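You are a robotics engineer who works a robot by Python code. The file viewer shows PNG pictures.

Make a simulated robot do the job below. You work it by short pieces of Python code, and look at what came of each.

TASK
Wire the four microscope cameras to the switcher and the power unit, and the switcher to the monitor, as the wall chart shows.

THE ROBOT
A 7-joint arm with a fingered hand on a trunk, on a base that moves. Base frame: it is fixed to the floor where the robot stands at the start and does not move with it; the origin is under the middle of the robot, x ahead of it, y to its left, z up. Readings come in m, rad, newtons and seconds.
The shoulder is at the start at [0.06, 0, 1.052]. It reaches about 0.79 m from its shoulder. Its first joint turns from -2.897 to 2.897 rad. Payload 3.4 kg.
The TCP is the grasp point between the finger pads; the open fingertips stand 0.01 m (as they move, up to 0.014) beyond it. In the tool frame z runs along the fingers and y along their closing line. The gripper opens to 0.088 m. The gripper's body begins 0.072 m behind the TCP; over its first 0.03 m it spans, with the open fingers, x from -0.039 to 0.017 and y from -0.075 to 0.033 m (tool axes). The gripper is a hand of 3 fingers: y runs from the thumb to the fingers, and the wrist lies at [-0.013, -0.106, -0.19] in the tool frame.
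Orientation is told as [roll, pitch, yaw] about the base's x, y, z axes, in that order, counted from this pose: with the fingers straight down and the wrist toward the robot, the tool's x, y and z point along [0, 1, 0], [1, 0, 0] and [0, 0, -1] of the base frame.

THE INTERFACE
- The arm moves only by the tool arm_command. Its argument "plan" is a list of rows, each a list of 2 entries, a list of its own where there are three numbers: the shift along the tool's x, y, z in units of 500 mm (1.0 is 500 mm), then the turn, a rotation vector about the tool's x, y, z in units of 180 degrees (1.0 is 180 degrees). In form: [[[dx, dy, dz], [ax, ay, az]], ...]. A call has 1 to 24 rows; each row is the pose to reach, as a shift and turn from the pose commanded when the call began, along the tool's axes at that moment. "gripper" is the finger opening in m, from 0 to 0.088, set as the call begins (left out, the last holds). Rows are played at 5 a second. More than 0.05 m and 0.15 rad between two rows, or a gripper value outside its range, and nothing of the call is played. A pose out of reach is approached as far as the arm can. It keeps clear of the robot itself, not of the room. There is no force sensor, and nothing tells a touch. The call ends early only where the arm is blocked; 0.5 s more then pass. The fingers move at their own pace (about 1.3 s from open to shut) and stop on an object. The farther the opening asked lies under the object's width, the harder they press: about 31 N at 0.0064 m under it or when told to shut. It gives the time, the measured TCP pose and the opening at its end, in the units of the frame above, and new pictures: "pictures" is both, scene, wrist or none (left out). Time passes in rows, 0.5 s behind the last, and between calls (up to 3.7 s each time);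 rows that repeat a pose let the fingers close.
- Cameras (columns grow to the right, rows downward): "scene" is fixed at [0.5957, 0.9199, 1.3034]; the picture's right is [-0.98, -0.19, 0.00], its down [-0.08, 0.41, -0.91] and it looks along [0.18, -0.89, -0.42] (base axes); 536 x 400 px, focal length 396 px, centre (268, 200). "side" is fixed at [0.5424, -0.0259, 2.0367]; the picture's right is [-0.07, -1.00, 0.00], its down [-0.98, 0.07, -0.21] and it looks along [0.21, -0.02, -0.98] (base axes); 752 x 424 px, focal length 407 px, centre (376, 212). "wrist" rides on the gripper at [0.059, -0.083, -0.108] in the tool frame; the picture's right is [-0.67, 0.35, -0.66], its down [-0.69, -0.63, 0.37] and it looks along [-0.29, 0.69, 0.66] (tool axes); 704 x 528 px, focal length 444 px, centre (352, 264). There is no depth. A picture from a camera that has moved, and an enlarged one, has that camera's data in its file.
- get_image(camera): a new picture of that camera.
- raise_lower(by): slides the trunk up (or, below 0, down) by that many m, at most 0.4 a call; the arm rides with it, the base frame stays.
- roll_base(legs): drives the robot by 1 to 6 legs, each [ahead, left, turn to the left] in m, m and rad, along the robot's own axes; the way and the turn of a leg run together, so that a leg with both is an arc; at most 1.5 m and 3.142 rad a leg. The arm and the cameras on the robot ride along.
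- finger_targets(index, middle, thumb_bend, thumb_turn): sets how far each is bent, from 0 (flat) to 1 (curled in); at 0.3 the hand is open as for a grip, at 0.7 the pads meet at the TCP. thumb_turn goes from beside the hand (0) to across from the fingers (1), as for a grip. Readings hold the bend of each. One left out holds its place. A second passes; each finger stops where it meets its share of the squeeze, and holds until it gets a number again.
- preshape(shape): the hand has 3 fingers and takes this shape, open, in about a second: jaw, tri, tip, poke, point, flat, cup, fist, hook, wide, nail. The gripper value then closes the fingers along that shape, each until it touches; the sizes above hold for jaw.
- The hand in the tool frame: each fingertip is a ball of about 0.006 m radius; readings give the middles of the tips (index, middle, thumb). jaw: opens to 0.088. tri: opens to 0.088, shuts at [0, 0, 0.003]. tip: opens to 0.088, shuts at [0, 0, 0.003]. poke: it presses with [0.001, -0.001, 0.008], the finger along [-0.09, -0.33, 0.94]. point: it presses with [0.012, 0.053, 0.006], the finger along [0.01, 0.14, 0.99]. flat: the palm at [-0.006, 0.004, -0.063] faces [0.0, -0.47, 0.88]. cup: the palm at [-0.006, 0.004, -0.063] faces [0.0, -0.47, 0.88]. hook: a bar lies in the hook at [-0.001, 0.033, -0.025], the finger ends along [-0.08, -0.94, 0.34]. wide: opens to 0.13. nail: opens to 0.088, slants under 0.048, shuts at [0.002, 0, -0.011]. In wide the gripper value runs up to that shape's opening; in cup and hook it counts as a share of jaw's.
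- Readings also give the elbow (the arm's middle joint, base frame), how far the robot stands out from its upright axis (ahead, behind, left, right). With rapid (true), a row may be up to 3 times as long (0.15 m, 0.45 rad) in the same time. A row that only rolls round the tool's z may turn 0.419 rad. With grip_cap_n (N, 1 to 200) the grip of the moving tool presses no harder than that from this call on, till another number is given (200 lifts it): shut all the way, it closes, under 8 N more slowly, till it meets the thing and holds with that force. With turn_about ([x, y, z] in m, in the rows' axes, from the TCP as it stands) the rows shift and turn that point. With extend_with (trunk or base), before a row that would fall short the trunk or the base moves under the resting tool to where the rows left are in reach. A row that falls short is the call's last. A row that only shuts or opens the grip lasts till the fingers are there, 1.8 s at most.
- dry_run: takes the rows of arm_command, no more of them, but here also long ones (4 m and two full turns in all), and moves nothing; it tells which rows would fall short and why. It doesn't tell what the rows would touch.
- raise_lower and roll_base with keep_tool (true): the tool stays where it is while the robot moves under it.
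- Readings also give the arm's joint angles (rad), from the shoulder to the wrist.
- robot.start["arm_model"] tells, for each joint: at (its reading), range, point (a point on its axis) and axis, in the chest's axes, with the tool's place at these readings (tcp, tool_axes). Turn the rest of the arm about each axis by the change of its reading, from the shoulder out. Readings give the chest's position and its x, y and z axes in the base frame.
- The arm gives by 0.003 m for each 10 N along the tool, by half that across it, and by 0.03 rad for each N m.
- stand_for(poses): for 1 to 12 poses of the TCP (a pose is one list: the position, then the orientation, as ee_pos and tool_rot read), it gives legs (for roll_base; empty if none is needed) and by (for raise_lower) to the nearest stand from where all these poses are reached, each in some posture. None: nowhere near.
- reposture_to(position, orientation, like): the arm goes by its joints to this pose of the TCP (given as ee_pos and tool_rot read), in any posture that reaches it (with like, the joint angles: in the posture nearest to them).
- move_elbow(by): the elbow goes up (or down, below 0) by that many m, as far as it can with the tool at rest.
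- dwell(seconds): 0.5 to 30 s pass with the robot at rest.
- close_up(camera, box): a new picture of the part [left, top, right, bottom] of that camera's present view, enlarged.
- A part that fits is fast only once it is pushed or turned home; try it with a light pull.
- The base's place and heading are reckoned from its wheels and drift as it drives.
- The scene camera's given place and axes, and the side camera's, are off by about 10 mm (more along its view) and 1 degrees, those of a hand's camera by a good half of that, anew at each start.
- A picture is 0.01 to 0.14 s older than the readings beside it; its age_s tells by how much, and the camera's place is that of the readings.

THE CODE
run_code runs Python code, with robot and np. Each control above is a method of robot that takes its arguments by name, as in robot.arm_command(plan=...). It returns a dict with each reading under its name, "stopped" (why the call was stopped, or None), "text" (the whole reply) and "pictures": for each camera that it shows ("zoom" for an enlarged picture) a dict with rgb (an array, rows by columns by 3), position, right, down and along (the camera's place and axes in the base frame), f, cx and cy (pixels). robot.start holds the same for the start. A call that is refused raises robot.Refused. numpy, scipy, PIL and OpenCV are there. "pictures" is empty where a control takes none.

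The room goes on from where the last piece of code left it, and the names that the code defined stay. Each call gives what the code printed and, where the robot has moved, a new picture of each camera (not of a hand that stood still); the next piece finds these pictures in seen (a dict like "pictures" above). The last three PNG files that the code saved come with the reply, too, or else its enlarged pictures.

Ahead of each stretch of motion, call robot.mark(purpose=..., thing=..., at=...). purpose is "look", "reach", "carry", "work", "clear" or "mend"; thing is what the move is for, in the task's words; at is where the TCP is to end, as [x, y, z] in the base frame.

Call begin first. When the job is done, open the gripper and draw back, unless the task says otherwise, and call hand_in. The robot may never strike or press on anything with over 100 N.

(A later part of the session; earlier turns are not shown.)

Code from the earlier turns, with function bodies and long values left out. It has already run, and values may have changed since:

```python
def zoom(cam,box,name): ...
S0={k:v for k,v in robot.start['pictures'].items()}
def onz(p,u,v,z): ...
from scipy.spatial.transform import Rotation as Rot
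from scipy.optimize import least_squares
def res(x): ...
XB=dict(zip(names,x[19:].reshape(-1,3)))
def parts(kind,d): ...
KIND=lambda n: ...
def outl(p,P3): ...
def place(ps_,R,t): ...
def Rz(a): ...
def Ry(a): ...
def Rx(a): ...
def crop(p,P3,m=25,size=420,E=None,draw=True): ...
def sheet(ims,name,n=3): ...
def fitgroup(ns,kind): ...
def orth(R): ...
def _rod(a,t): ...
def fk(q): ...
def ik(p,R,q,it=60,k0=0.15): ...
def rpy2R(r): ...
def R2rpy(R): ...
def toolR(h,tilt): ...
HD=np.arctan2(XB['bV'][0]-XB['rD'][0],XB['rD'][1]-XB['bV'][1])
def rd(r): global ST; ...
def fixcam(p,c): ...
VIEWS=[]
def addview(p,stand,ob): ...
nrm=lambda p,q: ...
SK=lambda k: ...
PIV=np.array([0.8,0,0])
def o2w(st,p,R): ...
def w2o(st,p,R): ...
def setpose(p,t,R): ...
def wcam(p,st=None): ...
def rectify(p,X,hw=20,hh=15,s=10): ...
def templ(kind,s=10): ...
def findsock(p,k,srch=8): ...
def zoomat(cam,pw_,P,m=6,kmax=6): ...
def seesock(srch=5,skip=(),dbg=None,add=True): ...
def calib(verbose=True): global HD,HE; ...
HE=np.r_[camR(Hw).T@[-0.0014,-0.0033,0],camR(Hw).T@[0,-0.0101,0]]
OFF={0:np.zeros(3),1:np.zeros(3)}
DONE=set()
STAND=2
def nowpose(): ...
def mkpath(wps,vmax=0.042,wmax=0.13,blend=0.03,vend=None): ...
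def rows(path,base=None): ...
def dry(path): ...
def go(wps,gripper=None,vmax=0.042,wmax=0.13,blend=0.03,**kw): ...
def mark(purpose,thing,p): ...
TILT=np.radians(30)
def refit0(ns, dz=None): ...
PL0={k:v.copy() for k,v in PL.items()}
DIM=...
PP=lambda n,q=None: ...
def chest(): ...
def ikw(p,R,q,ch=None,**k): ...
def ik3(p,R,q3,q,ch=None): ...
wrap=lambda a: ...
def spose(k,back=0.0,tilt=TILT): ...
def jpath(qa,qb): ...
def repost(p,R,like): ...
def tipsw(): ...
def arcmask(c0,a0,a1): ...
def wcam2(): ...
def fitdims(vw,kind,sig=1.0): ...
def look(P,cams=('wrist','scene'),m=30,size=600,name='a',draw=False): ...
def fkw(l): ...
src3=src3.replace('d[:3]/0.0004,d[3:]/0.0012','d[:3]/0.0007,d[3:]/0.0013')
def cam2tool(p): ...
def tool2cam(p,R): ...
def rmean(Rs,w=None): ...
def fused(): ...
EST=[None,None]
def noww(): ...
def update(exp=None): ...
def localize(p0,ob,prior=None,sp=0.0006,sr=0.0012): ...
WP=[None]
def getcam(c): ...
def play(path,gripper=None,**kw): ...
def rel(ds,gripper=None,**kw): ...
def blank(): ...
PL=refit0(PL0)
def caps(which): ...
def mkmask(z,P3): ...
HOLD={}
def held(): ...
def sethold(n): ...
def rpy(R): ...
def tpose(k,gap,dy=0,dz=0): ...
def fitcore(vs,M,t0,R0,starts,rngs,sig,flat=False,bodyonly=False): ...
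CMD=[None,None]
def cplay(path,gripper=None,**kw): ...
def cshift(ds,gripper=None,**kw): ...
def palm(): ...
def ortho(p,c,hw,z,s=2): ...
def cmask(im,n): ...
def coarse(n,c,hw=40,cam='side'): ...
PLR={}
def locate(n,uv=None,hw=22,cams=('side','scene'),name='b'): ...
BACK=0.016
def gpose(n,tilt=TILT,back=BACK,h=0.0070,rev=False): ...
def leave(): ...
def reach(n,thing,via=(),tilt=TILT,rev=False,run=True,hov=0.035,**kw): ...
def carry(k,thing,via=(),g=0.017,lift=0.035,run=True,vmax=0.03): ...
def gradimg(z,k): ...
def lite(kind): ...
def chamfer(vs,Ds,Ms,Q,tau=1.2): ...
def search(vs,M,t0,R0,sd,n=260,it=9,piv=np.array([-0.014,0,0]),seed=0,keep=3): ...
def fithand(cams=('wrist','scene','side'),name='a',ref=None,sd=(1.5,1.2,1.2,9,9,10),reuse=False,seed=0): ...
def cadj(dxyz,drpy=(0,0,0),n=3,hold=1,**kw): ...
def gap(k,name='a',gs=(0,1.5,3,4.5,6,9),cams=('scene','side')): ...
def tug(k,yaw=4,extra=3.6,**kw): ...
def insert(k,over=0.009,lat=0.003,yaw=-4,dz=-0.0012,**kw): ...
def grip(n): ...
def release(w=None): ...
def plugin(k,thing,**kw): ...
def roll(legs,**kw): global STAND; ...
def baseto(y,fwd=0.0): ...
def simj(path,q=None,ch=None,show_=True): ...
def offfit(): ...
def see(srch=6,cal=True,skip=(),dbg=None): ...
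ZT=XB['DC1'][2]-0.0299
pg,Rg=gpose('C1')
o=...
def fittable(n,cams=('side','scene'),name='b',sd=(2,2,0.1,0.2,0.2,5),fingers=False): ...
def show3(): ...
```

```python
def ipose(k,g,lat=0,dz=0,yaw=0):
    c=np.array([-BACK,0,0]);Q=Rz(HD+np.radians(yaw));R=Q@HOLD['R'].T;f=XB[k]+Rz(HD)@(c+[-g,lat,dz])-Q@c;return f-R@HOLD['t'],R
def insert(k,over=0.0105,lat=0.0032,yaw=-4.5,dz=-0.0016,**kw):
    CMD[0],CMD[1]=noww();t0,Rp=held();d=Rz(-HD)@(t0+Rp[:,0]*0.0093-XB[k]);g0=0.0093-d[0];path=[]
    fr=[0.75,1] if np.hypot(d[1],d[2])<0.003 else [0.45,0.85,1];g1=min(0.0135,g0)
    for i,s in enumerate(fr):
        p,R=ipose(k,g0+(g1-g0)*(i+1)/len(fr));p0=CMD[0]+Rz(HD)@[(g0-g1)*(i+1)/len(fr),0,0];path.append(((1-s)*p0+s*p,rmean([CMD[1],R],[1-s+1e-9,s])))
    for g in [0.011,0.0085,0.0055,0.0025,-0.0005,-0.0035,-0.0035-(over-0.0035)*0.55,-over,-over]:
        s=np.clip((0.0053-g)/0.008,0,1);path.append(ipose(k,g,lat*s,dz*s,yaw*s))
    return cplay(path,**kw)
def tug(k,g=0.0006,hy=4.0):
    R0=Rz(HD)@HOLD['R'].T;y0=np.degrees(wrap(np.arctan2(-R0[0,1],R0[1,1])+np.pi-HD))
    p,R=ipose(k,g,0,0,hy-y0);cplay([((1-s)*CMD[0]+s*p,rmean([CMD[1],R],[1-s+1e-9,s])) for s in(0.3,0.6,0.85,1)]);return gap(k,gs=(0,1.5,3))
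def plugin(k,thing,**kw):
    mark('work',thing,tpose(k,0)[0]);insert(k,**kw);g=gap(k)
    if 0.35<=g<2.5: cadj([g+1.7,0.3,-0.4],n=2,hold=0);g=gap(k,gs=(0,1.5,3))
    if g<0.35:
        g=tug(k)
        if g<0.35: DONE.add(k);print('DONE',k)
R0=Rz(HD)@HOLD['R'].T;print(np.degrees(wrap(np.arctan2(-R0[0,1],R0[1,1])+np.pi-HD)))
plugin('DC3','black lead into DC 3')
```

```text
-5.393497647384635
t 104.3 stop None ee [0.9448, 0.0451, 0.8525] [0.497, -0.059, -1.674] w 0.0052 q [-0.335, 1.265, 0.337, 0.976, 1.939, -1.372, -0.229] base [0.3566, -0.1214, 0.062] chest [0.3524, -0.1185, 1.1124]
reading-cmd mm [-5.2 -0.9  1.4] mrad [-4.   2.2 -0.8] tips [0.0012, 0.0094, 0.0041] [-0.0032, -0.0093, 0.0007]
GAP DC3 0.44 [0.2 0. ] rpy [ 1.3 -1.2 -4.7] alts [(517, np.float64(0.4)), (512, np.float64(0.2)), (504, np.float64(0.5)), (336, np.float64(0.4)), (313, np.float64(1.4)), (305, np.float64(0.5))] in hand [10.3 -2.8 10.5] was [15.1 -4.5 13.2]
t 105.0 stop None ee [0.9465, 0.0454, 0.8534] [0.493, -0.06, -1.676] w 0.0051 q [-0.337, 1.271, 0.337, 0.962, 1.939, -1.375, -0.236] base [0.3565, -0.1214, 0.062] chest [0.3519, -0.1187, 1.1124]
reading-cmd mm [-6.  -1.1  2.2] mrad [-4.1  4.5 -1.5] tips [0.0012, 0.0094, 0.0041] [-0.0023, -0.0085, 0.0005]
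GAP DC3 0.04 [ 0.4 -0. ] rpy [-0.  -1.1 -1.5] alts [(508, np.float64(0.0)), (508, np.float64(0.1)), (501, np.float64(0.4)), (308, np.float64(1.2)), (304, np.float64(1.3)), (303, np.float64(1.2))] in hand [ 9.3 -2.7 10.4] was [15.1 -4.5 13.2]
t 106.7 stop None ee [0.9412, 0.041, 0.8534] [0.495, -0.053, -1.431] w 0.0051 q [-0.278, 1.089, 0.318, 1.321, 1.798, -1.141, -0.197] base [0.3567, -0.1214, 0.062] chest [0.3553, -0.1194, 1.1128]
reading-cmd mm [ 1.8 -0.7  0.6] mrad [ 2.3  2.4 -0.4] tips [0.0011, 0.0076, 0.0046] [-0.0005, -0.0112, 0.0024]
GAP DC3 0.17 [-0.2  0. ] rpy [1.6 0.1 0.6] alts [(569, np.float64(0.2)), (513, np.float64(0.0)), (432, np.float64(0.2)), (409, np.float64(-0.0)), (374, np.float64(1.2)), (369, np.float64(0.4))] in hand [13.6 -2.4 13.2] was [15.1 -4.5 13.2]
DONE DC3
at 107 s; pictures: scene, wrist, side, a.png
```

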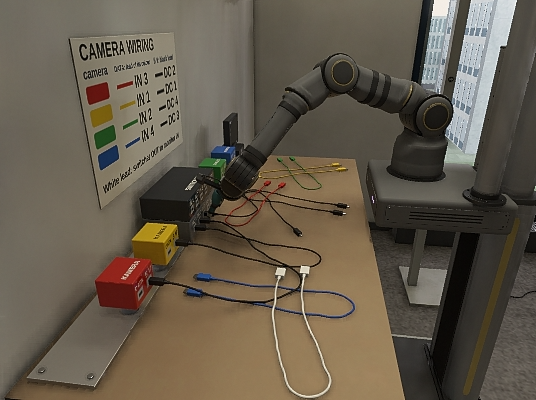

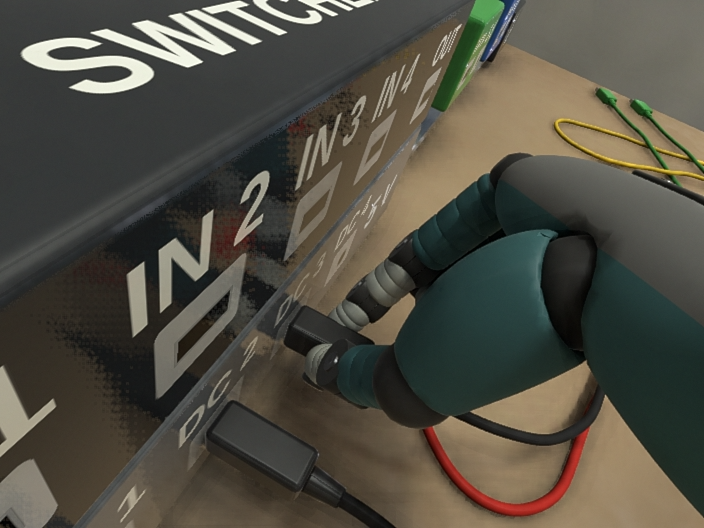

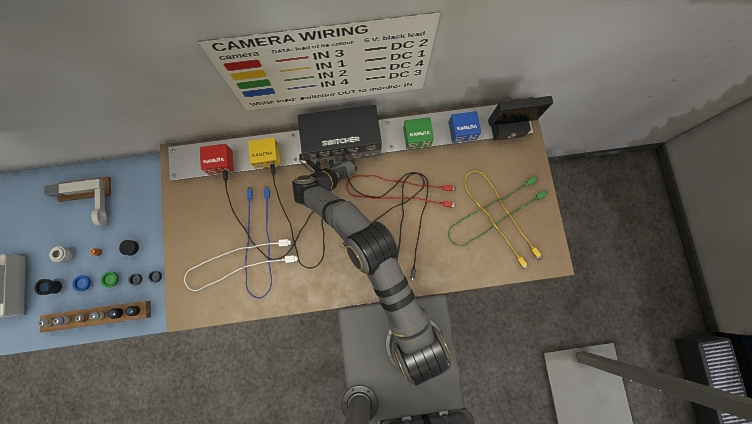

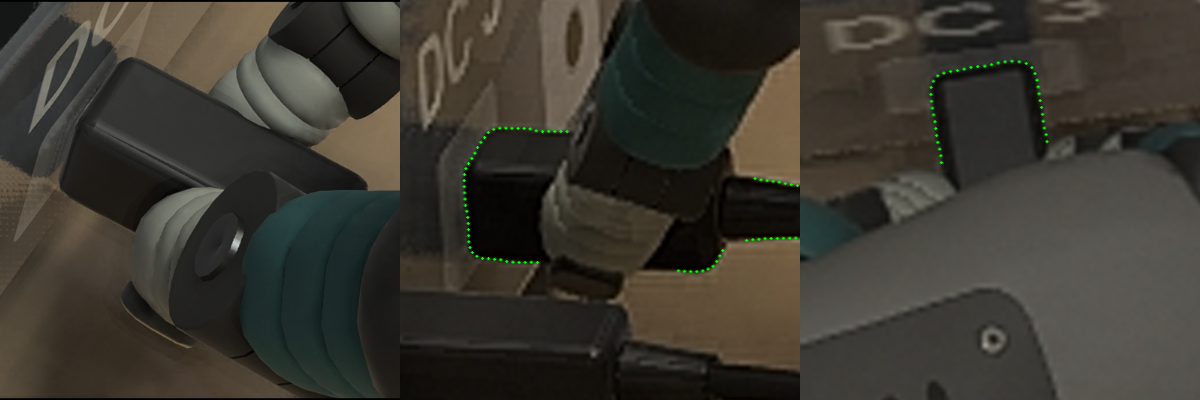

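```python
def insert2(k,hy=-3.0,**kw):
    R0=Rz(HD)@HOLD['R'].T;y0=np.degrees(wrap(np.arctan2(-R0[0,1],R0[1,1])+np.pi-HD));a=dict(yaw=float(np.clip(hy-y0,-6,0)),lat=0.0027);a.update(kw);return insert(k,**a)
def plugin(k,thing,**kw):
    mark('work',thing,tpose(k,0)[0]);insert2(k,**kw);g=gap(k)
    if 0.35<=g<2.5: cadj([g+1.7,0.3,-0.4],n=2,hold=0);g=gap(k,gs=(0,1.5,3))
    if g<0.35:
        g=tug(k)
        if g<0.35: DONE.add(k);print('DONE',k)
fittable('D1',('scene',),sd=(2,2,0.1,0.2,0.2,4));locate('D2',name='c')
pg,Rg=gpose('D1')
v1=[leave(),(np.array([0.80,0.0,0.91]),toolR(0.5,TILT)),(np.array([0.68,-0.04,0.90]),toolR(1.6,TILT))]
o=simj(mkpath(v1+[(pg+[0,0,0.035],Rg),(pg,Rg)]));print(o[::3].round(2))
sv_=list(EST);EST[0],EST[1]=pg,Rg
pt,Rt=spose('DC4',0.02);v2=[(np.array([0.68,-0.05,0.885]),toolR(1.7,TILT)),(np.array([0.78,-0.02,0.885]),toolR(0.6,TILT)),(np.array([0.86,0.0,0.875]),toolR(0.1,TILT))]
o2=simj(mkpath([(pg+[0,0,0.03],Rg)]+v2+[(pt,Rt)]),q=o[-1]);print(o2[::3].round(2));EST[0],EST[1]=sv_
```

```text
scores [(660, [0.0, 0.0, -1.0]), (660, [0.0, 0.0, -1.0]), (660, [0.0, 0.0, -1.0])]
fit dx [-0.61  0.6   0.   -0.    0.   -0.49] sd [0.14 0.33 0.15 0.3  0.28 0.77] med [('scene', 149, 0.07)]
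D1 [ 0.5874 -0.0834  0.8245  2.9127] heading 166.9 [ -0.    0.  163.3]
coarse D2 0.95 [ 0.577  -0.1343  0.8244  2.9322] 168.0
scores [(1247, [0.0, 0.0, -1.0]), (1247, [0.0, 0.0, -1.0]), (1245, [0.0, 0.0, -1.0])]
fit dx [-0.32 -0.19  0.22  0.04  0.09 -0.9 ] sd [0.11 0.06 0.08 0.3  0.23 0.24] med [('side', 139, 0.08), ('scene', 143, 0.06)]
D2 [ 0.5774 -0.134   0.8247  2.9164] heading 167.1 [  0.    0.1 163.5]
sim q end [ 0.45  0.73  0.05  2.21 -2.43 -0.92  0.98] q5 -2.43 1.8 q6 -1.15 -0.61 min|q6| 0.61 q7 -0.17 1.08 q4 1.42 2.77
[[-0.28  1.02  0.33  1.42  1.8  -1.15 -0.17]
 [-0.18  0.49  0.34  2.23  1.48 -0.83  0.11]
 [-0.05  0.3   0.31  2.57  0.82 -0.64  0.39]
 [ 0.23  0.22  0.3   2.74 -0.08 -0.61  0.69]
 [ 0.5   0.24  0.23  2.75 -0.95 -0.67  0.9 ]
 [ 0.58  0.35  0.14  2.6  -1.6  -0.75  1.03]
 [ 0.55  0.47  0.08  2.44 -2.04 -0.86  1.08]
 [ 0.47  0.56  0.05  2.3  -2.35 -0.96  1.06]
 [ 0.45  0.73  0.05  2.21 -2.43 -0.92  0.98]]
sim q end [-0.19  1.02  0.33  1.49  1.75 -1.08 -0.06] q5 -2.44 1.75 q6 -1.08 -0.68 min|q6| 0.68 q7 -0.06 1.07 q4 1.49 2.72
[[ 0.44  0.66  0.05  2.24 -2.44 -0.96  1.01]
 [ 0.52  0.55  0.06  2.35 -2.2  -0.9   1.07]
 [ 0.59  0.46  0.11  2.49 -1.83 -0.79  1.04]
 [ 0.6   0.37  0.19  2.64 -1.3  -0.7   0.91]
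 [ 0.43  0.34  0.26  2.72 -0.55 -0.68  0.73]
 [ 0.15  0.36  0.31  2.67  0.26 -0.7   0.58]
 [-0.08  0.45  0.33  2.47  1.01 -0.76  0.38]
 [-0.16  0.67  0.35  2.07  1.56 -0.94  0.15]
 [-0.19  0.97  0.34  1.56  1.75 -1.08 -0.03]]
at 107 s; pictures: b.png, c.png
```

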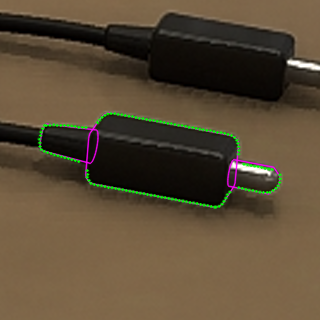

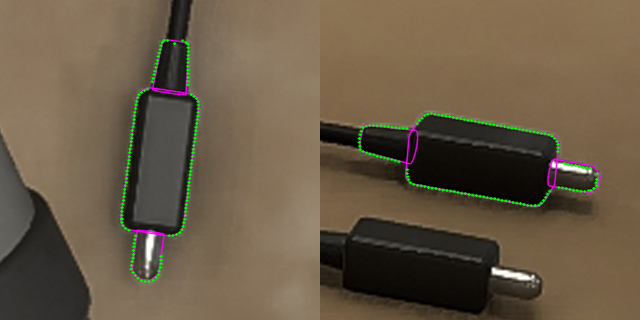

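```python
WV=np.array([-0.013,-0.106,-0.19])
def wv(w,h,tilt=TILT): R=toolR(h,tilt);return np.array(w)-R@WV,R
v1=[leave(),wv([0.735,0.06,1.07],0.4),wv([0.695,-0.07,1.06],1.4),wv([0.70,-0.16,1.05],2.3)]
print([v[0] for v in v1])
o=simj(mkpath(v1+[(pg+[0,0,0.035],Rg),(pg,Rg)]))
sv_=list(EST);EST[0],EST[1]=pg,Rg
v2=[wv([0.70,-0.17,1.04],2.35),wv([0.69,-0.08,1.045],1.4),wv([0.715,0.04,1.04],0.45)];print([v[0] for v in v2])
o2=simj(mkpath([(pg+[0,0,0.03],Rg)]+v2+[(pt,Rt)]),q=o[-1]);EST[0],EST[1]=sv_
if o[:,3].max()<2.55 and o2[:,3].max()<2.55 and o2[-1,5]<0:
    mark('clear','black lead',leave()[0]);release();v1[0]=leave()
    if reach('D1','black lead',v1,wmax=0.14):
        grip('D1')
        if carry('DC4','black lead to DC 4',v2,lift=0.03): see();fithand(ref='DC4')
```

```text
[array([0.9111, 0.0363, 0.8756]), array([0.8741, 0.0037, 0.912 ]), array([0.8175, 0.0167, 0.902 ]), array([ 0.7082, -0.0101,  0.892 ])]
sim q end [ 1.61  1.56  1.14  2.21 -0.95  1.08 -0.84] q5 -0.99 1.8 q6 -1.15 1.1 min|q6| 0.05 q7 -0.84 0.47 q4 1.42 2.34
[array([ 0.7007, -0.0199,  0.882 ]), array([0.8125, 0.0067, 0.887 ]), array([ 0.8568, -0.0092,  0.882 ])]
sim q end [-0.16  1.02  0.36  1.49  1.73 -1.1  -0.05] q5 -1.03 1.73 q6 -1.1 1.1 min|q6| 0.07 q7 -0.81 0.47 q4 1.49 2.35
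t 108.4 stop None ee [0.9396, 0.0417, 0.854] [0.495, -0.053, -1.433] w 0.0229 q [-0.279, 1.086, 0.318, 1.328, 1.798, -1.141, -0.192] base [0.3566, -0.1214, 0.062] chest [0.356, -0.1186, 1.1124]
reading-cmd mm [ 0.4 -0.4  0.8] mrad [ 2.   1.6 -1.8] tips [0.0007, 0.0188, 0.0042] [-0.0003, -0.0181, 0.0011]
25 every row is in reach
fingertips at the last pose, as now bent (base frame): [[0.616, -0.067, 0.824], [0.639, -0.094, 0.86], [0.609, -0.103, 0.826]]
t 111.9 stop None ee [0.7911, 0.0088, 0.8985] [0.518, 0.003, 0.131] w 0.0268 q [0.866, 0.639, 0.838, 2.334, -0.665, -0.244, 0.536] base [0.3566, -0.1214, 0.062] chest [0.3554, -0.1193, 1.1144]
reading-expected mm [ 0.9 -1.  -0.2] mrad [-4.7  1.3  3.2]
t 114.7 stop None ee [0.6133, -0.0863, 0.8306] [0.521, -0.007, 1.348] w 0.027 q [1.628, 1.602, 1.157, 2.21, -0.986, 1.119, -0.817] base [0.3566, -0.1214, 0.062] chest [0.3549, -0.1198, 1.1143]
reading-expected mm [ 0.2 -0.5  2.3] mrad [ 6.2 -3.5 -0.2]
t 116.0 stop None ee [0.6134, -0.0864, 0.8302] [0.521, -0.003, 1.349] w 0.0072 q [1.628, 1.602, 1.157, 2.208, -0.986, 1.119, -0.815] base [0.3566, -0.1214, 0.062] chest [0.3537, -0.1196, 1.1125]
reading-expected mm [-0.1 -0.1 -0.7] mrad [-2.3  0.8 -0.3]
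tips [[0.0012, 0.0072, 0.003], [-0.007, -0.0025, -0.0403], [0.0012, -0.0119, 0.002]] [12.6 -1.  14.3]
26 every row is in reach
fingertips at the last pose, as now bent (base frame): [[0.929, -0.003, 0.849], [0.9, 0.005, 0.883], [0.928, 0.016, 0.85]]
t 119.4 stop None ee [0.8096, 0.0071, 0.8821] [0.522, 0.0, -0.075] w 0.0072 q [0.522, 0.578, 0.543, 2.33, -0.347, -0.414, 0.529] base [0.3566, -0.1214, 0.062] chest [0.3546, -0.1198, 1.1146]
reading-expected mm [-0.8 -0.  -3.5] mrad [-2.1  0.4 -0.3]
t 122.7 stop None ee [0.9274, 0.0033, 0.8551] [0.521, -0.004, -1.499] w 0.0054 q [-0.243, 0.99, 0.255, 1.499, 1.817, -1.044, -0.077] base [0.3566, -0.1214, 0.062] chest [0.3549, -0.1193, 1.1146]
reading-expected mm [0.6 1.3 0.1] mrad [0.9 2.7 2.8]
IN3(-1.9,-3.3|0.97,1.07) IN4(-3.4,-3.3|0.96,1.08) OUT(-5.3,-3.3|0.95,1.07) DC4(-3.7,-5.4|0.93,1.02)
OFF [-9.1 -2.8 -8.2] chi2 10/40
loc d [-0.18  1.96 -1.21  0.05  1.72  1.77] chi2 11.7/8
scores [(1036, [4.0, -3.0, 1.0]), (1032, [4.0, -3.0, 1.0]), (1031, [4.0, -3.0, 1.0])]
fit dx [ 1.12  1.29  1.67  3.98 -2.52  0.57] sd [0.04 0.09 0.12 1.33 0.38 0.29] med [('wrist', 155, 0.04), ('scene', 72, 0.1), ('side', 48, 0.1)]
in hand [14.8 -2.4 12.9] plug rpy [ 4.  -2.3  0.7]
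front rel socket (in,left,up) mm [-16.2    3.77   1.04] tip [-6.91  3.88  1.42]
at 123 s; pictures: scene, wrist, side, a.png
```

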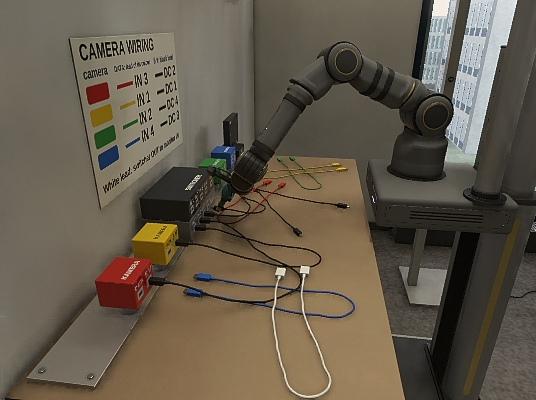

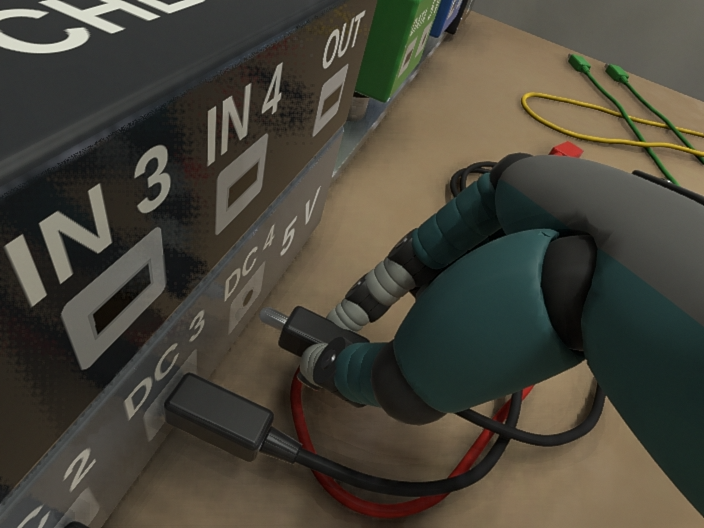

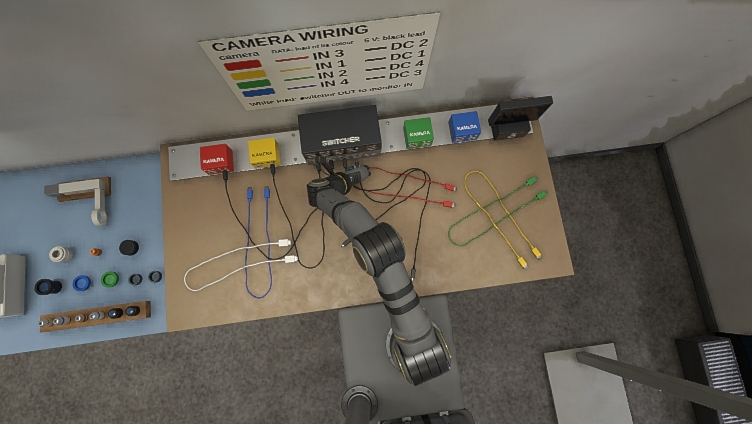

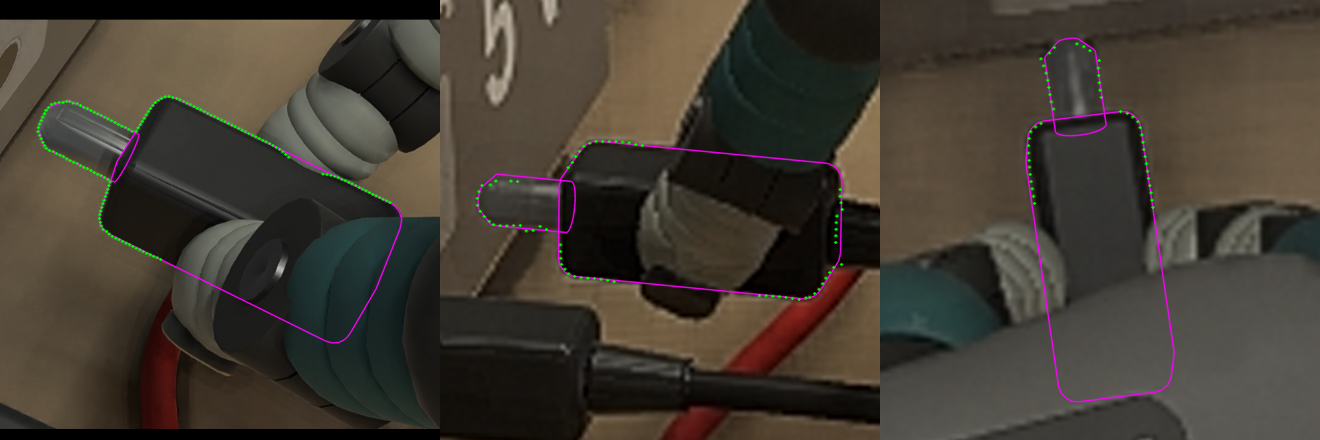

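```python
plugin('DC4','black lead into DC 4')
zoom('side',[330,155,480,255],'b')
```

```text
t 125.6 stop None ee [0.9478, 0.0036, 0.8535] [0.478, -0.078, -1.562] w 0.0061 q [-0.265, 1.133, 0.262, 1.227, 1.892, -1.196, -0.237] base [0.3565, -0.1214, 0.062] chest [0.3529, -0.1186, 1.1143]
reading-cmd mm [-6.1 -2.9  2. ] mrad [-3.7  1.2 -8.7] tips [0.0005, 0.0075, 0.0048] [-0.0026, -0.0106, 0.001]
GAP DC4 -0.11 [0. 0.] rpy [ 0.8  0.5 -0.6] alts [(515, np.float64(-0.1)), (506, np.float64(0.0)), (359, np.float64(-0.0)), (338, np.float64(0.5)), (336, np.float64(-0.3)), (335, np.float64(-0.2))] in hand [10.7 -3.3 11.1] was [14.8 -2.4 12.9]
t 127.1 stop None ee [0.944, 0.0018, 0.8542] [0.48, -0.078, -1.436] w 0.0062 q [-0.248, 1.044, 0.246, 1.401, 1.803, -1.077, -0.206] base [0.3567, -0.1214, 0.062] chest [0.3561, -0.1191, 1.1141]
reading-cmd mm [ 0.5 -1.5  0.3] mrad [-2.4 -0.3 -4.8] tips [0.0021, 0.0064, 0.0042] [0.0029, -0.012, 0.0017]
GAP DC4 -0.09 [0.  0.1] rpy [ 0.3  0.2 -0.7] alts [(545, np.float64(-0.1)), (531, np.float64(0.1)), (381, np.float64(0.0)), (371, np.float64(0.7)), (357, np.float64(-0.3)), (356, np.float64(-0.1))] in hand [14.9 -2.8 13.1] was [14.8 -2.4 12.9]
DONE DC4
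at 127 s; pictures: scene, wrist, side, a.png, b.png
```

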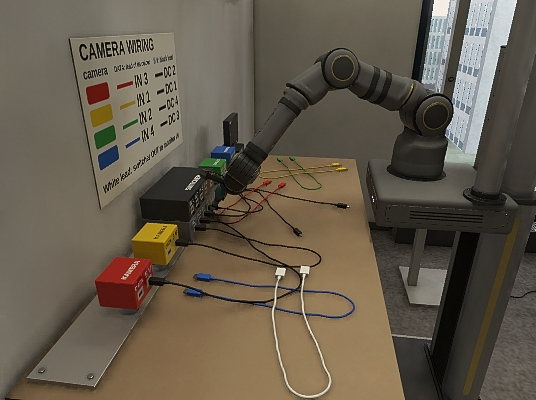

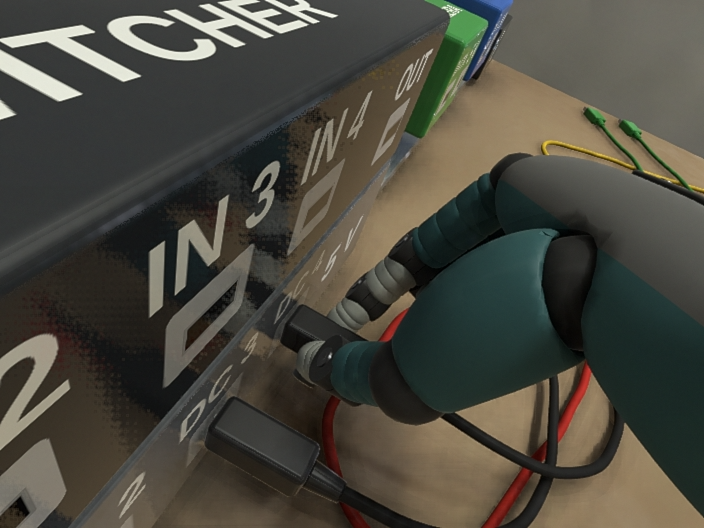

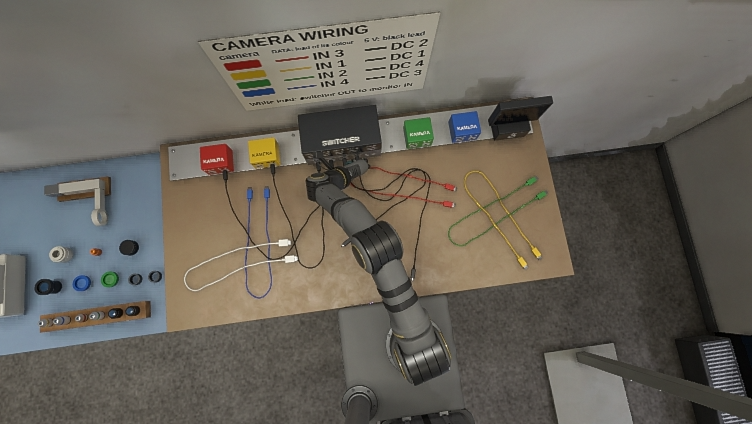

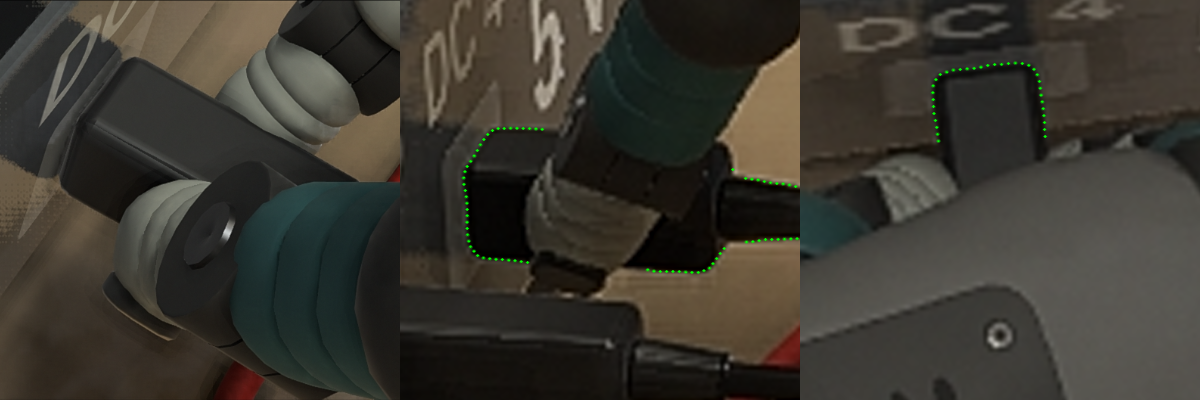

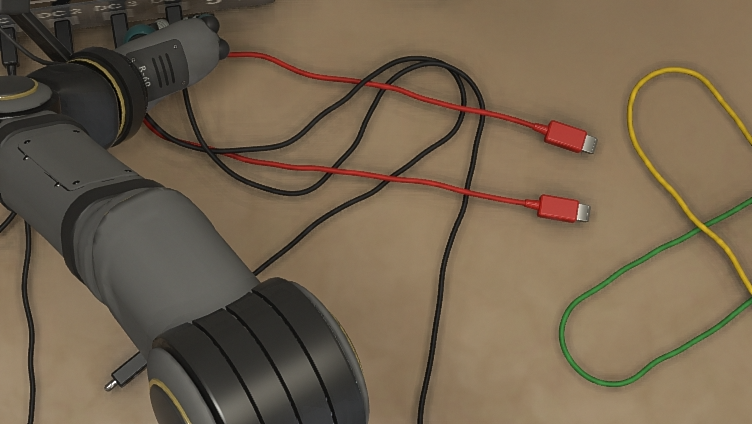

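```python
locate('R2',name='b');locate('R1',name='c')
for z in(0.0,0.25): print([onz(S0['wrist'],u,v,z)[:2].round(2).tolist() for u,v in((0,325),(0,528),(240,480),(330,528))])
c,C=chest();print(c)
for fwd,dy in((0,0),(0.06,0),(0.07,-0.05),(0.09,0.0)):
    ch=(c+Rz(HD)@[fwd,dy,0],C)
    for n in('R2','R1'):
        for tilt in(TILT,):
            p,R=gpose(n,tilt);o=[]
            for q3 in(0,0.5,1.0):
                q,e=ik3(p,R,q3,[0.2,1.2,q3,0.9,2.5,-1.8,0.3],ch);o.append(q.round(2).tolist() if e<1e-3 else None)
            print(fwd,dy,n,o)
```

```text
coarse R2 0.93 [ 0.7869 -0.2754  0.8234 -1.8326] -105.0
scores [(877, [-0.0, 0.0, 0.0]), (876, [-0.0, 0.0, 0.0]), (872, [-0.0, 0.0, 0.0])]
fit dx [-0.05  0.57  0.05 -0.03  0.06  0.36] sd [0.12 0.07 0.13 0.3  0.28 0.24] med [('side', 139, 0.05), ('scene', 60, 0.11)]
R2 [ 0.7875 -0.2755  0.8236 -1.8262] heading -104.6 [  -0.     0.1 -108.2]
coarse R1 0.91 [ 0.8374 -0.2856  0.8234 -1.9897] -114.0
scores [(845, [0.0, 0.0, 0.0]), (844, [0.0, 0.0, 0.0]), (834, [0.0, 0.0, 0.0])]
fit dx [ 0.04  0.57  0.18 -0.01  1.49  0.83] sd [0.12 0.09 0.16 0.3  0.57 0.32] med [('side', 139, 0.06), ('scene', 62, 0.1)]
R1 [ 0.8381 -0.286   0.8233 -1.9752] heading -113.2 [   0.     1.5 -116.7]
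[[0.72, 0.24], [0.42, -0.06], [0.75, -0.47], [0.79, -0.81]]
[[0.65, 0.21], [0.41, -0.03], [0.68, -0.36], [0.71, -0.63]]
[ 0.3461 -0.1182  1.1141]
0 0 R2 [[0.19, 1.26, 0.0, 1.01, 2.82, -1.62, 0.42], [0.45, 1.32, 0.5, 1.01, 2.39, -1.73, 0.61], [0.66, 1.52, 1.0, 1.01, 1.93, -1.93, 0.75]]
0 0 R1 [None, None, None]
0.06 0 R2 [[0.21, 1.05, 0.0, 1.44, 2.79, -1.41, 0.47], [0.57, 1.14, 0.5, 1.44, 2.4, -1.55, 0.72], [0.88, 1.41, 1.0, 1.44, 1.96, -1.84, 0.91]]
0.06 0 R1 [[0.25, 1.3, 0.0, 0.93, 2.87, -1.68, 0.47], [0.49, 1.36, 0.5, 0.93, 2.44, -1.77, 0.65], [0.69, 1.54, 1.0, 0.93, 1.98, -1.95, 0.79]]
0.07 -0.05 R2 [[0.11, 1.01, 0.0, 1.54, 2.87, -1.37, 0.55], [0.49, 1.09, 0.5, 1.54, 2.48, -1.51, 0.81], [0.82, 1.39, 1.0, 1.54, 2.04, -1.79, 1.05]]
0.07 -0.05 R1 [[0.16, 1.21, 0.0, 1.11, 2.94, -1.6, 0.56], [0.45, 1.28, 0.5, 1.11, 2.52, -1.7, 0.78], [0.68, 1.49, 1.0, 1.11, 2.08, -1.9, 0.96]]
0.09 0.0 R2 [[0.23, 0.98, 0.0, 1.6, 2.78, -1.32, 0.5], [0.62, 1.07, 0.5, 1.6, 2.39, -1.48, 0.75], [0.97, 1.37, 1.0, 1.6, 1.96, -1.79, 0.97]]
0.09 0.0 R1 [[0.27, 1.18, 0.0, 1.18, 2.86, -1.55, 0.49], [0.57, 1.25, 0.5, 1.18, 2.45, -1.67, 0.71], [0.82, 1.48, 1.0, 1.18, 2.0, -1.89, 0.89]]
at 127 s; pictures: b.png, c.png
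```

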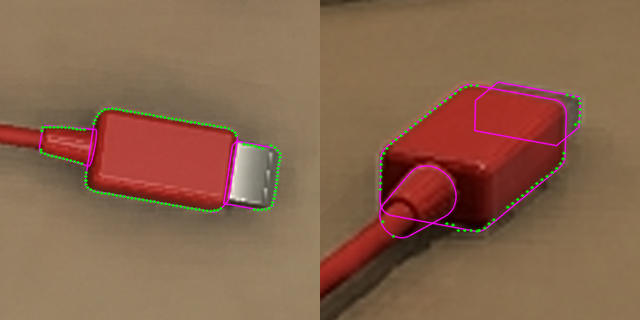

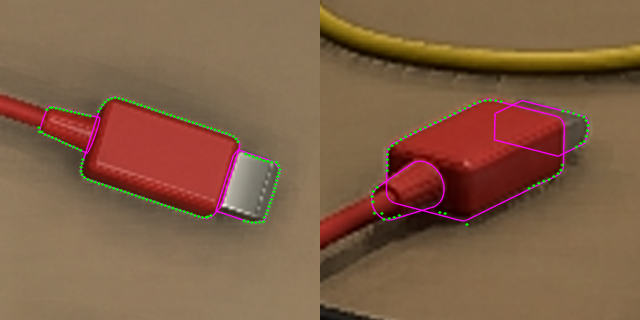

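```python
mark('clear','black lead',[0.80,-0.03,0.93]);release()
go([leave(),(np.array([0.80,-0.03,0.93]),toolR(0.05,TILT))])
mark('reach','red lead',PL['R2'][:3]);print(baseto(-0.13,0.07));roll(baseto(-0.13,0.07));see(12)
pg,Rg=gpose('R2');v1=[(np.array([0.835,-0.19,0.91]),toolR(-0.9,TILT))]
path=mkpath(v1+[(pg+[0,0,0.035],Rg),(pg,Rg)]);o=simj(path);print(dry(path))
zoom('side',[320,150,490,260],'b')
```

```text
t 128.6 stop None ee [0.9438, 0.002, 0.8541] [0.481, -0.078, -1.438] w 0.0203 q [-0.248, 1.042, 0.248, 1.403, 1.803, -1.079, -0.206] base [0.3566, -0.1214, 0.062] chest [0.3558, -0.1191, 1.1141]
reading-cmd mm [ 0.1 -0.5  0.6] mrad [-1.8 -1.  -5.7] tips [0.0012, 0.0165, 0.004] [-0.0003, -0.0183, 0.0027]
t 130.5 stop None ee [0.8089, -0.028, 0.9308] [0.527, -0.001, -1.512] w 0.0203 q [-0.209, 0.476, 0.332, 2.131, 1.878, -1.026, 0.091] base [0.3566, -0.1214, 0.062] chest [0.3549, -0.1186, 1.1141]
reading-expected mm [ 0.1 -0.3  0.2] mrad [-0.2 -3.5  0.9]
[[0.0699, -0.012, 0.0]]
t 131.6 stop None ee [0.88, -0.0347, 0.9326] [0.528, -0.001, -1.51] w 0.0203 q [-0.209, 0.476, 0.332, 2.131, 1.878, -1.026, 0.089] base [0.4319, -0.1242, 0.066] chest [0.4262, -0.1251, 1.1145]
IN4!(0.9,0.9|0.86,1.18) OUT(1.7,0.9|0.94,1.17) gD(3.2,1.2|0.94,1.20) gV(3.6,1.1|0.96,1.18) bD!(4.8,1.2|0.94,1.21) bV(5.1,1.1|0.95,1.19)
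OFF [-8.1 -2.1 -8.2] chi2 2/8
loc d [-0.22  0.05 -1.34  0.62  0.5  -0.75] chi2 3.8/8
sim q end [ 0.25  1.02  0.07  1.51  2.75 -1.39  0.53] q5 1.91 2.75 q6 -1.43 -1.04 min|q6| 1.04 q7 0.11 0.53 q4 1.51 2.13
every row is in reach
fingertips at the last pose, as now bent (base frame): [[0.785, -0.255, 0.825], [0.812, -0.232, 0.86], [0.819, -0.262, 0.826]]
at 132 s; pictures: scene, wrist, side, b.png
```

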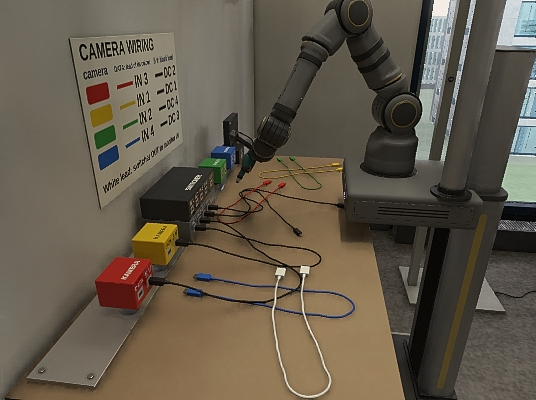

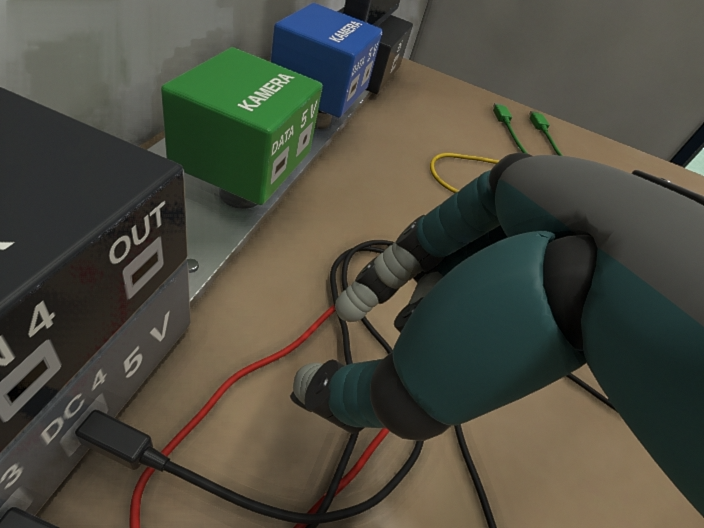

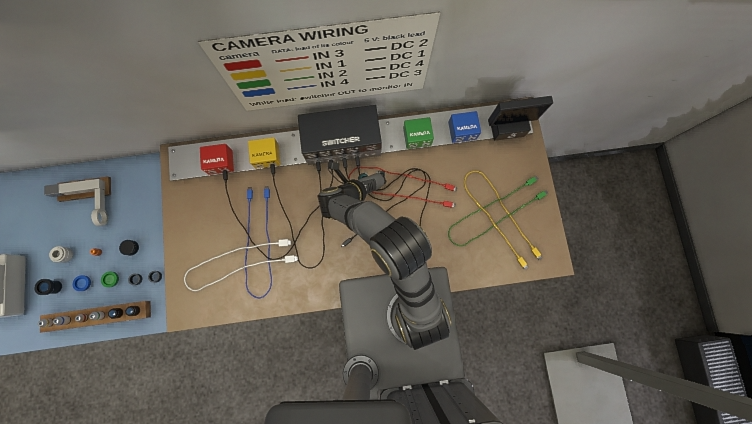

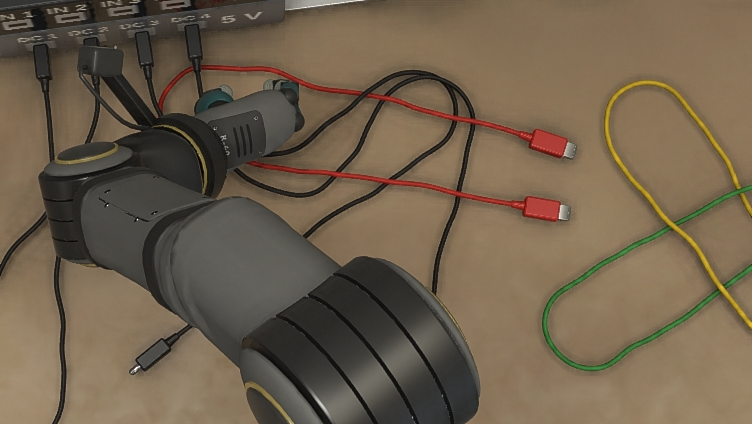

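```python
src3=src3.replace("0.85<f['ar']<1.2","0.85<f['ar']<1.3");exec(src3[src3.index('def seesock'):src3.index('FO=[')])
def gpose(n,tilt=TILT,back=BACK,h=None,rev=False):
    h=h or {'dc':0.0068,'usb':0.0058,'hd':0.0062}[KIND(n)];a=PL[n][3];R=toolR(a,tilt) if not rev else toolR(a+np.pi,-tilt)
    c=PL[n][:3]-Rz(a)@[back,0,0];c[2]=ZT+h
    return c-R@[0,-0.0015,0.0036],R
if reach('R2','red lead',v1):
    grip('R2');fithand()
```

```text
18 every row is in reach
fingertips at the last pose, as now bent (base frame): [[0.785, -0.255, 0.824], [0.812, -0.232, 0.858], [0.819, -0.262, 0.825]]
t 135.8 stop None ee [0.8023, -0.2571, 0.8313] [0.527, 0.006, 2.896] w 0.0324 q [0.431, 1.052, 0.314, 1.506, 2.555, -1.454, 0.661] base [0.4318, -0.1242, 0.066] chest [0.4276, -0.1268, 1.1146]
reading-expected mm [ 2.  -1.2  3.2] mrad [-4.8 -3.9  2.6]
t 137.1 stop None ee [0.8027, -0.2567, 0.8318] [0.527, 0.006, 2.896] w 0.0085 q [0.431, 1.052, 0.316, 1.504, 2.557, -1.456, 0.661] base [0.4319, -0.1243, 0.066] chest [0.4276, -0.1267, 1.1145]
reading-expected mm [1.4 0.9 0.3] mrad [ 0.9 -1.1 -0.5]
tips [[-0.0009, 0.0107, 0.0042], [-0.0074, -0.003, -0.0399], [0.0011, -0.0127, 0.0034]] [11.8 -1.  15.1]
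scores [(568, [0.0, 0.0, -0.0]), (556, [-2.0, 1.0, -1.0]), (543, [-3.0, 1.0, -1.0])]
fit dx [ 0.95 -0.43  0.84 -0.49 -1.4   0.87] sd [0.13 0.14 0.2  1.49 0.87 0.58] med [('wrist', 165, 0.09), ('scene', 26, 0.18), ('side', 6, 0.56)]
in hand [13.2 -0.8 14.6] plug rpy [  -0.5   -1.4 -107.3]
at 137 s; pictures: scene, wrist, side, a.png
```

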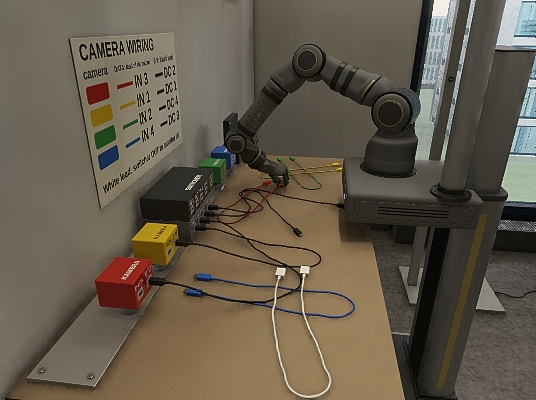

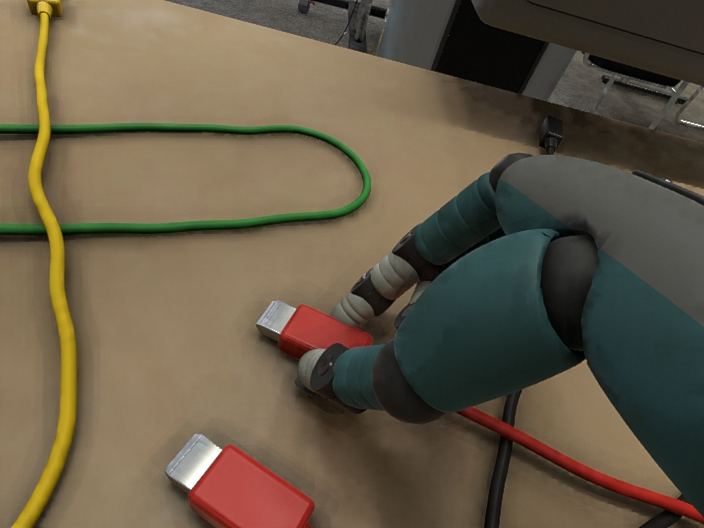

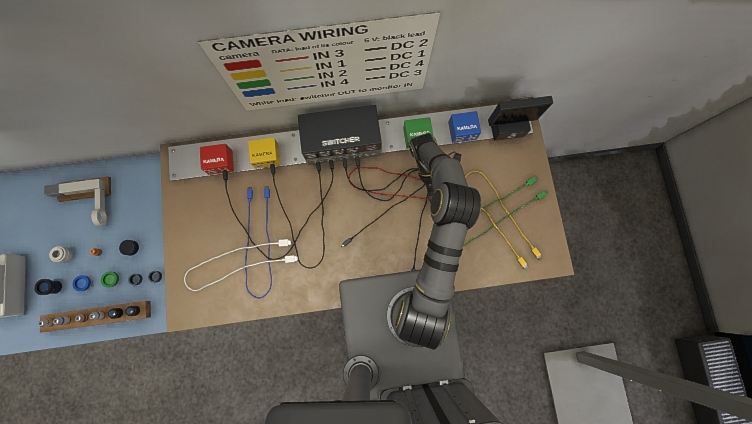

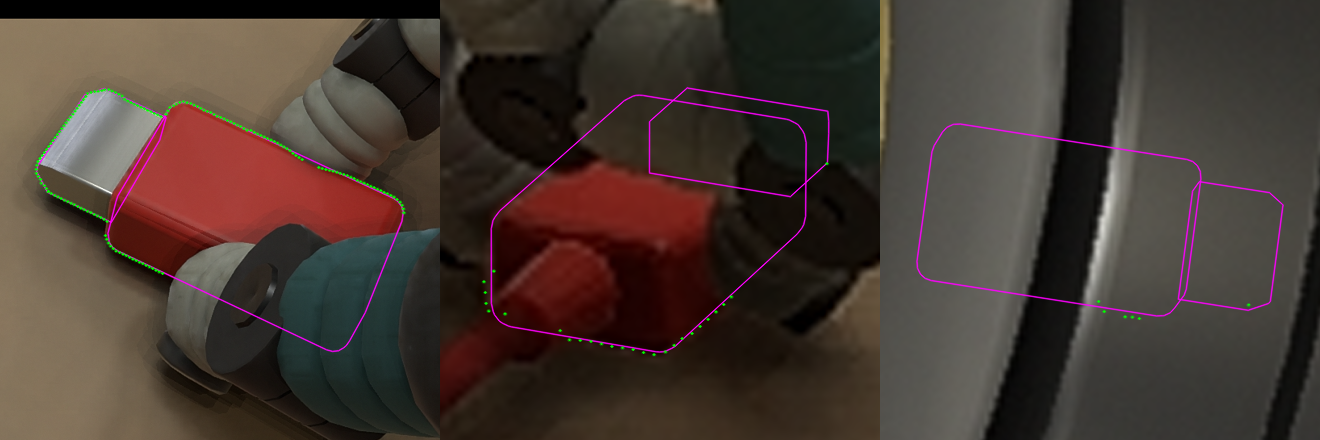

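```python
via=[(np.array([0.81,-0.18,0.91]),toolR(-1.0,TILT)),(np.array([0.85,-0.02,0.925]),toolR(0.0,TILT))]
HOLD['R']=toolR(0,TILT).T
if carry('IN3','red lead to IN 3',via,lift=0.04): see();fithand(ref='IN3')
```

```text
21 every row is in reach
fingertips at the last pose, as now bent (base frame): [[0.925, 0.042, 0.904], [0.896, 0.053, 0.94], [0.924, 0.065, 0.905]]
t 142.0 stop None ee [0.9239, 0.0506, 0.9072] [0.521, 0.001, -1.502] w 0.0104 q [-0.155, 0.84, 0.593, 1.724, 1.78, -1.306, 0.061] base [0.4318, -0.1243, 0.066] chest [0.4278, -0.1264, 1.1145]
reading-expected mm [ 1.1 -1.3 -2.8] mrad [ 1.5  2.  -1. ]
IN2(-1.8,-3.8|0.95,1.11) IN3(-3.1,-4.0|0.97,1.07) IN4(-4.6,-4.3|0.95,1.08)
OFF [-8.7 -2.3 -9.1] chi2 5/14
loc d [-1.02  1.06 -1.11 -0.14  0.18  0.21] chi2 5.6/6
scores [(1093, [-0.0, -1.0, 4.0]), (1087, [-0.0, -2.0, 4.0]), (1046, [0.0, -1.0, 4.0])]
fit dx [-0.16  0.76  1.01 -0.48 -1.37  3.68] sd [0.04 0.07 0.09 0.75 0.36 0.24] med [('wrist', 176, 0.03), ('scene', 82, 0.09), ('side', 50, 0.07)]
in hand [13.7 -2.4 13.3] plug rpy [-0.4 -1.2  3.6]
front rel socket (in,left,up) mm [-17.64   1.27  -2.56] tip [-8.36  1.85 -2.36]
at 142 s; pictures: scene, wrist, side, a.png
```

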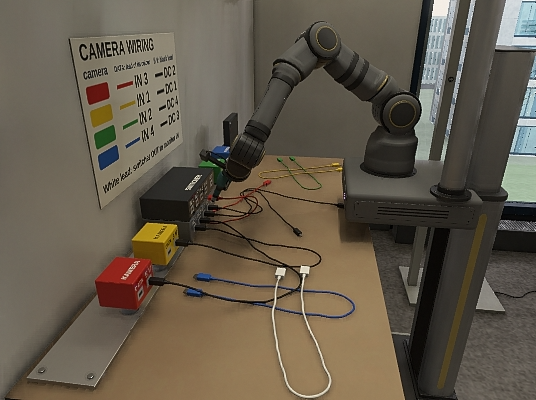

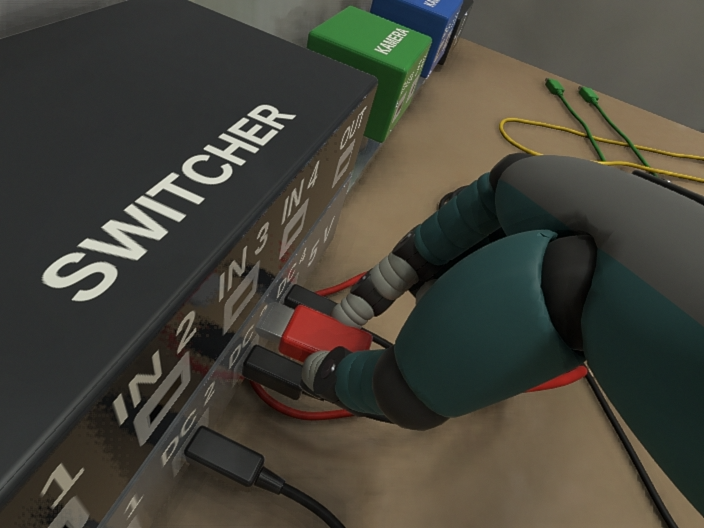

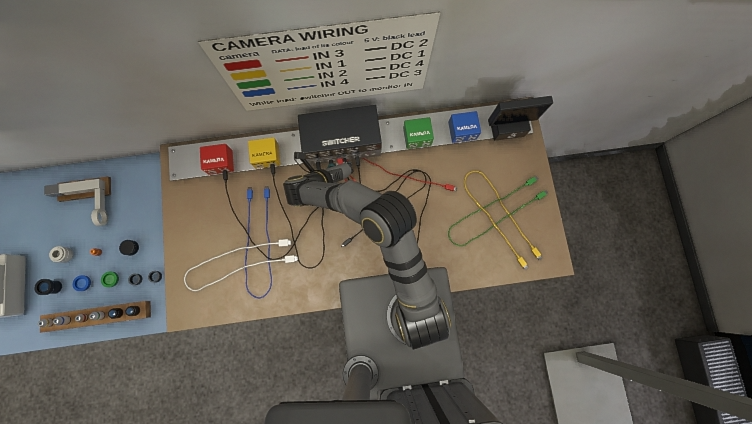

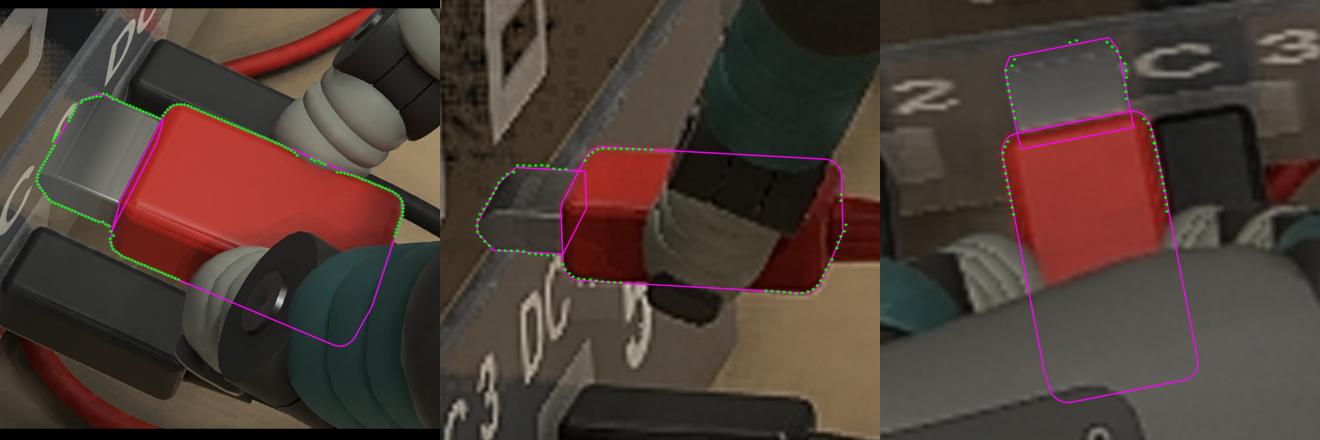

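```python
plugin('IN3','red lead into IN 3',dz=-0.002)
```

```text
t 144.6 stop None ee [0.9444, 0.0544, 0.9106] [0.494, 0.008, -1.568] w 0.0097 q [-0.171, 0.92, 0.586, 1.543, 1.836, -1.361, -0.03] base [0.4317, -0.1243, 0.066] chest [0.4246, -0.1268, 1.1151]
reading-cmd mm [-6.1 -1.2  3.1] mrad [ 1.5  6.2 -4.7] tips [-0.0009, 0.0112, 0.0042] [-0.0019, -0.0104, 0.0022]
GAP IN3 -0.04 [ 0.3 -0.1] rpy [ 2.  -0.4 -0.9] alts [(547, np.float64(-0.0)), (544, np.float64(0.0)), (516, np.float64(0.2)), (469, np.float64(0.7)), (336, np.float64(0.9)), (310, np.float64(0.2))] in hand [ 9.4 -1.  12.4] was [13.7 -2.4 13.3]
t 146.0 stop None ee [0.9402, 0.053, 0.9094] [0.499, 0.009, -1.433] w 0.0094 q [-0.131, 0.84, 0.592, 1.693, 1.758, -1.257, -0.04] base [0.432, -0.1242, 0.066] chest [0.4272, -0.1249, 1.1138]
reading-cmd mm [0.6 0.4 1.1] mrad [ 1.4  0.8 -1.7] tips [0.0005, 0.0099, 0.004] [0.0032, -0.0136, 0.0019]
GAP IN3 -0.11 [0.2 0.1] rpy [ 3.3  0.5 -0.4] alts [(569, np.float64(-0.1)), (509, np.float64(0.1)), (472, np.float64(-0.1)), (376, np.float64(-0.1)), (372, np.float64(0.8)), (362, np.float64(0.0))] in hand [13.3 -0.1 14.3] was [13.7 -2.4 13.3]
DONE IN3
at 146 s; pictures: scene, wrist, side, a.png
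```

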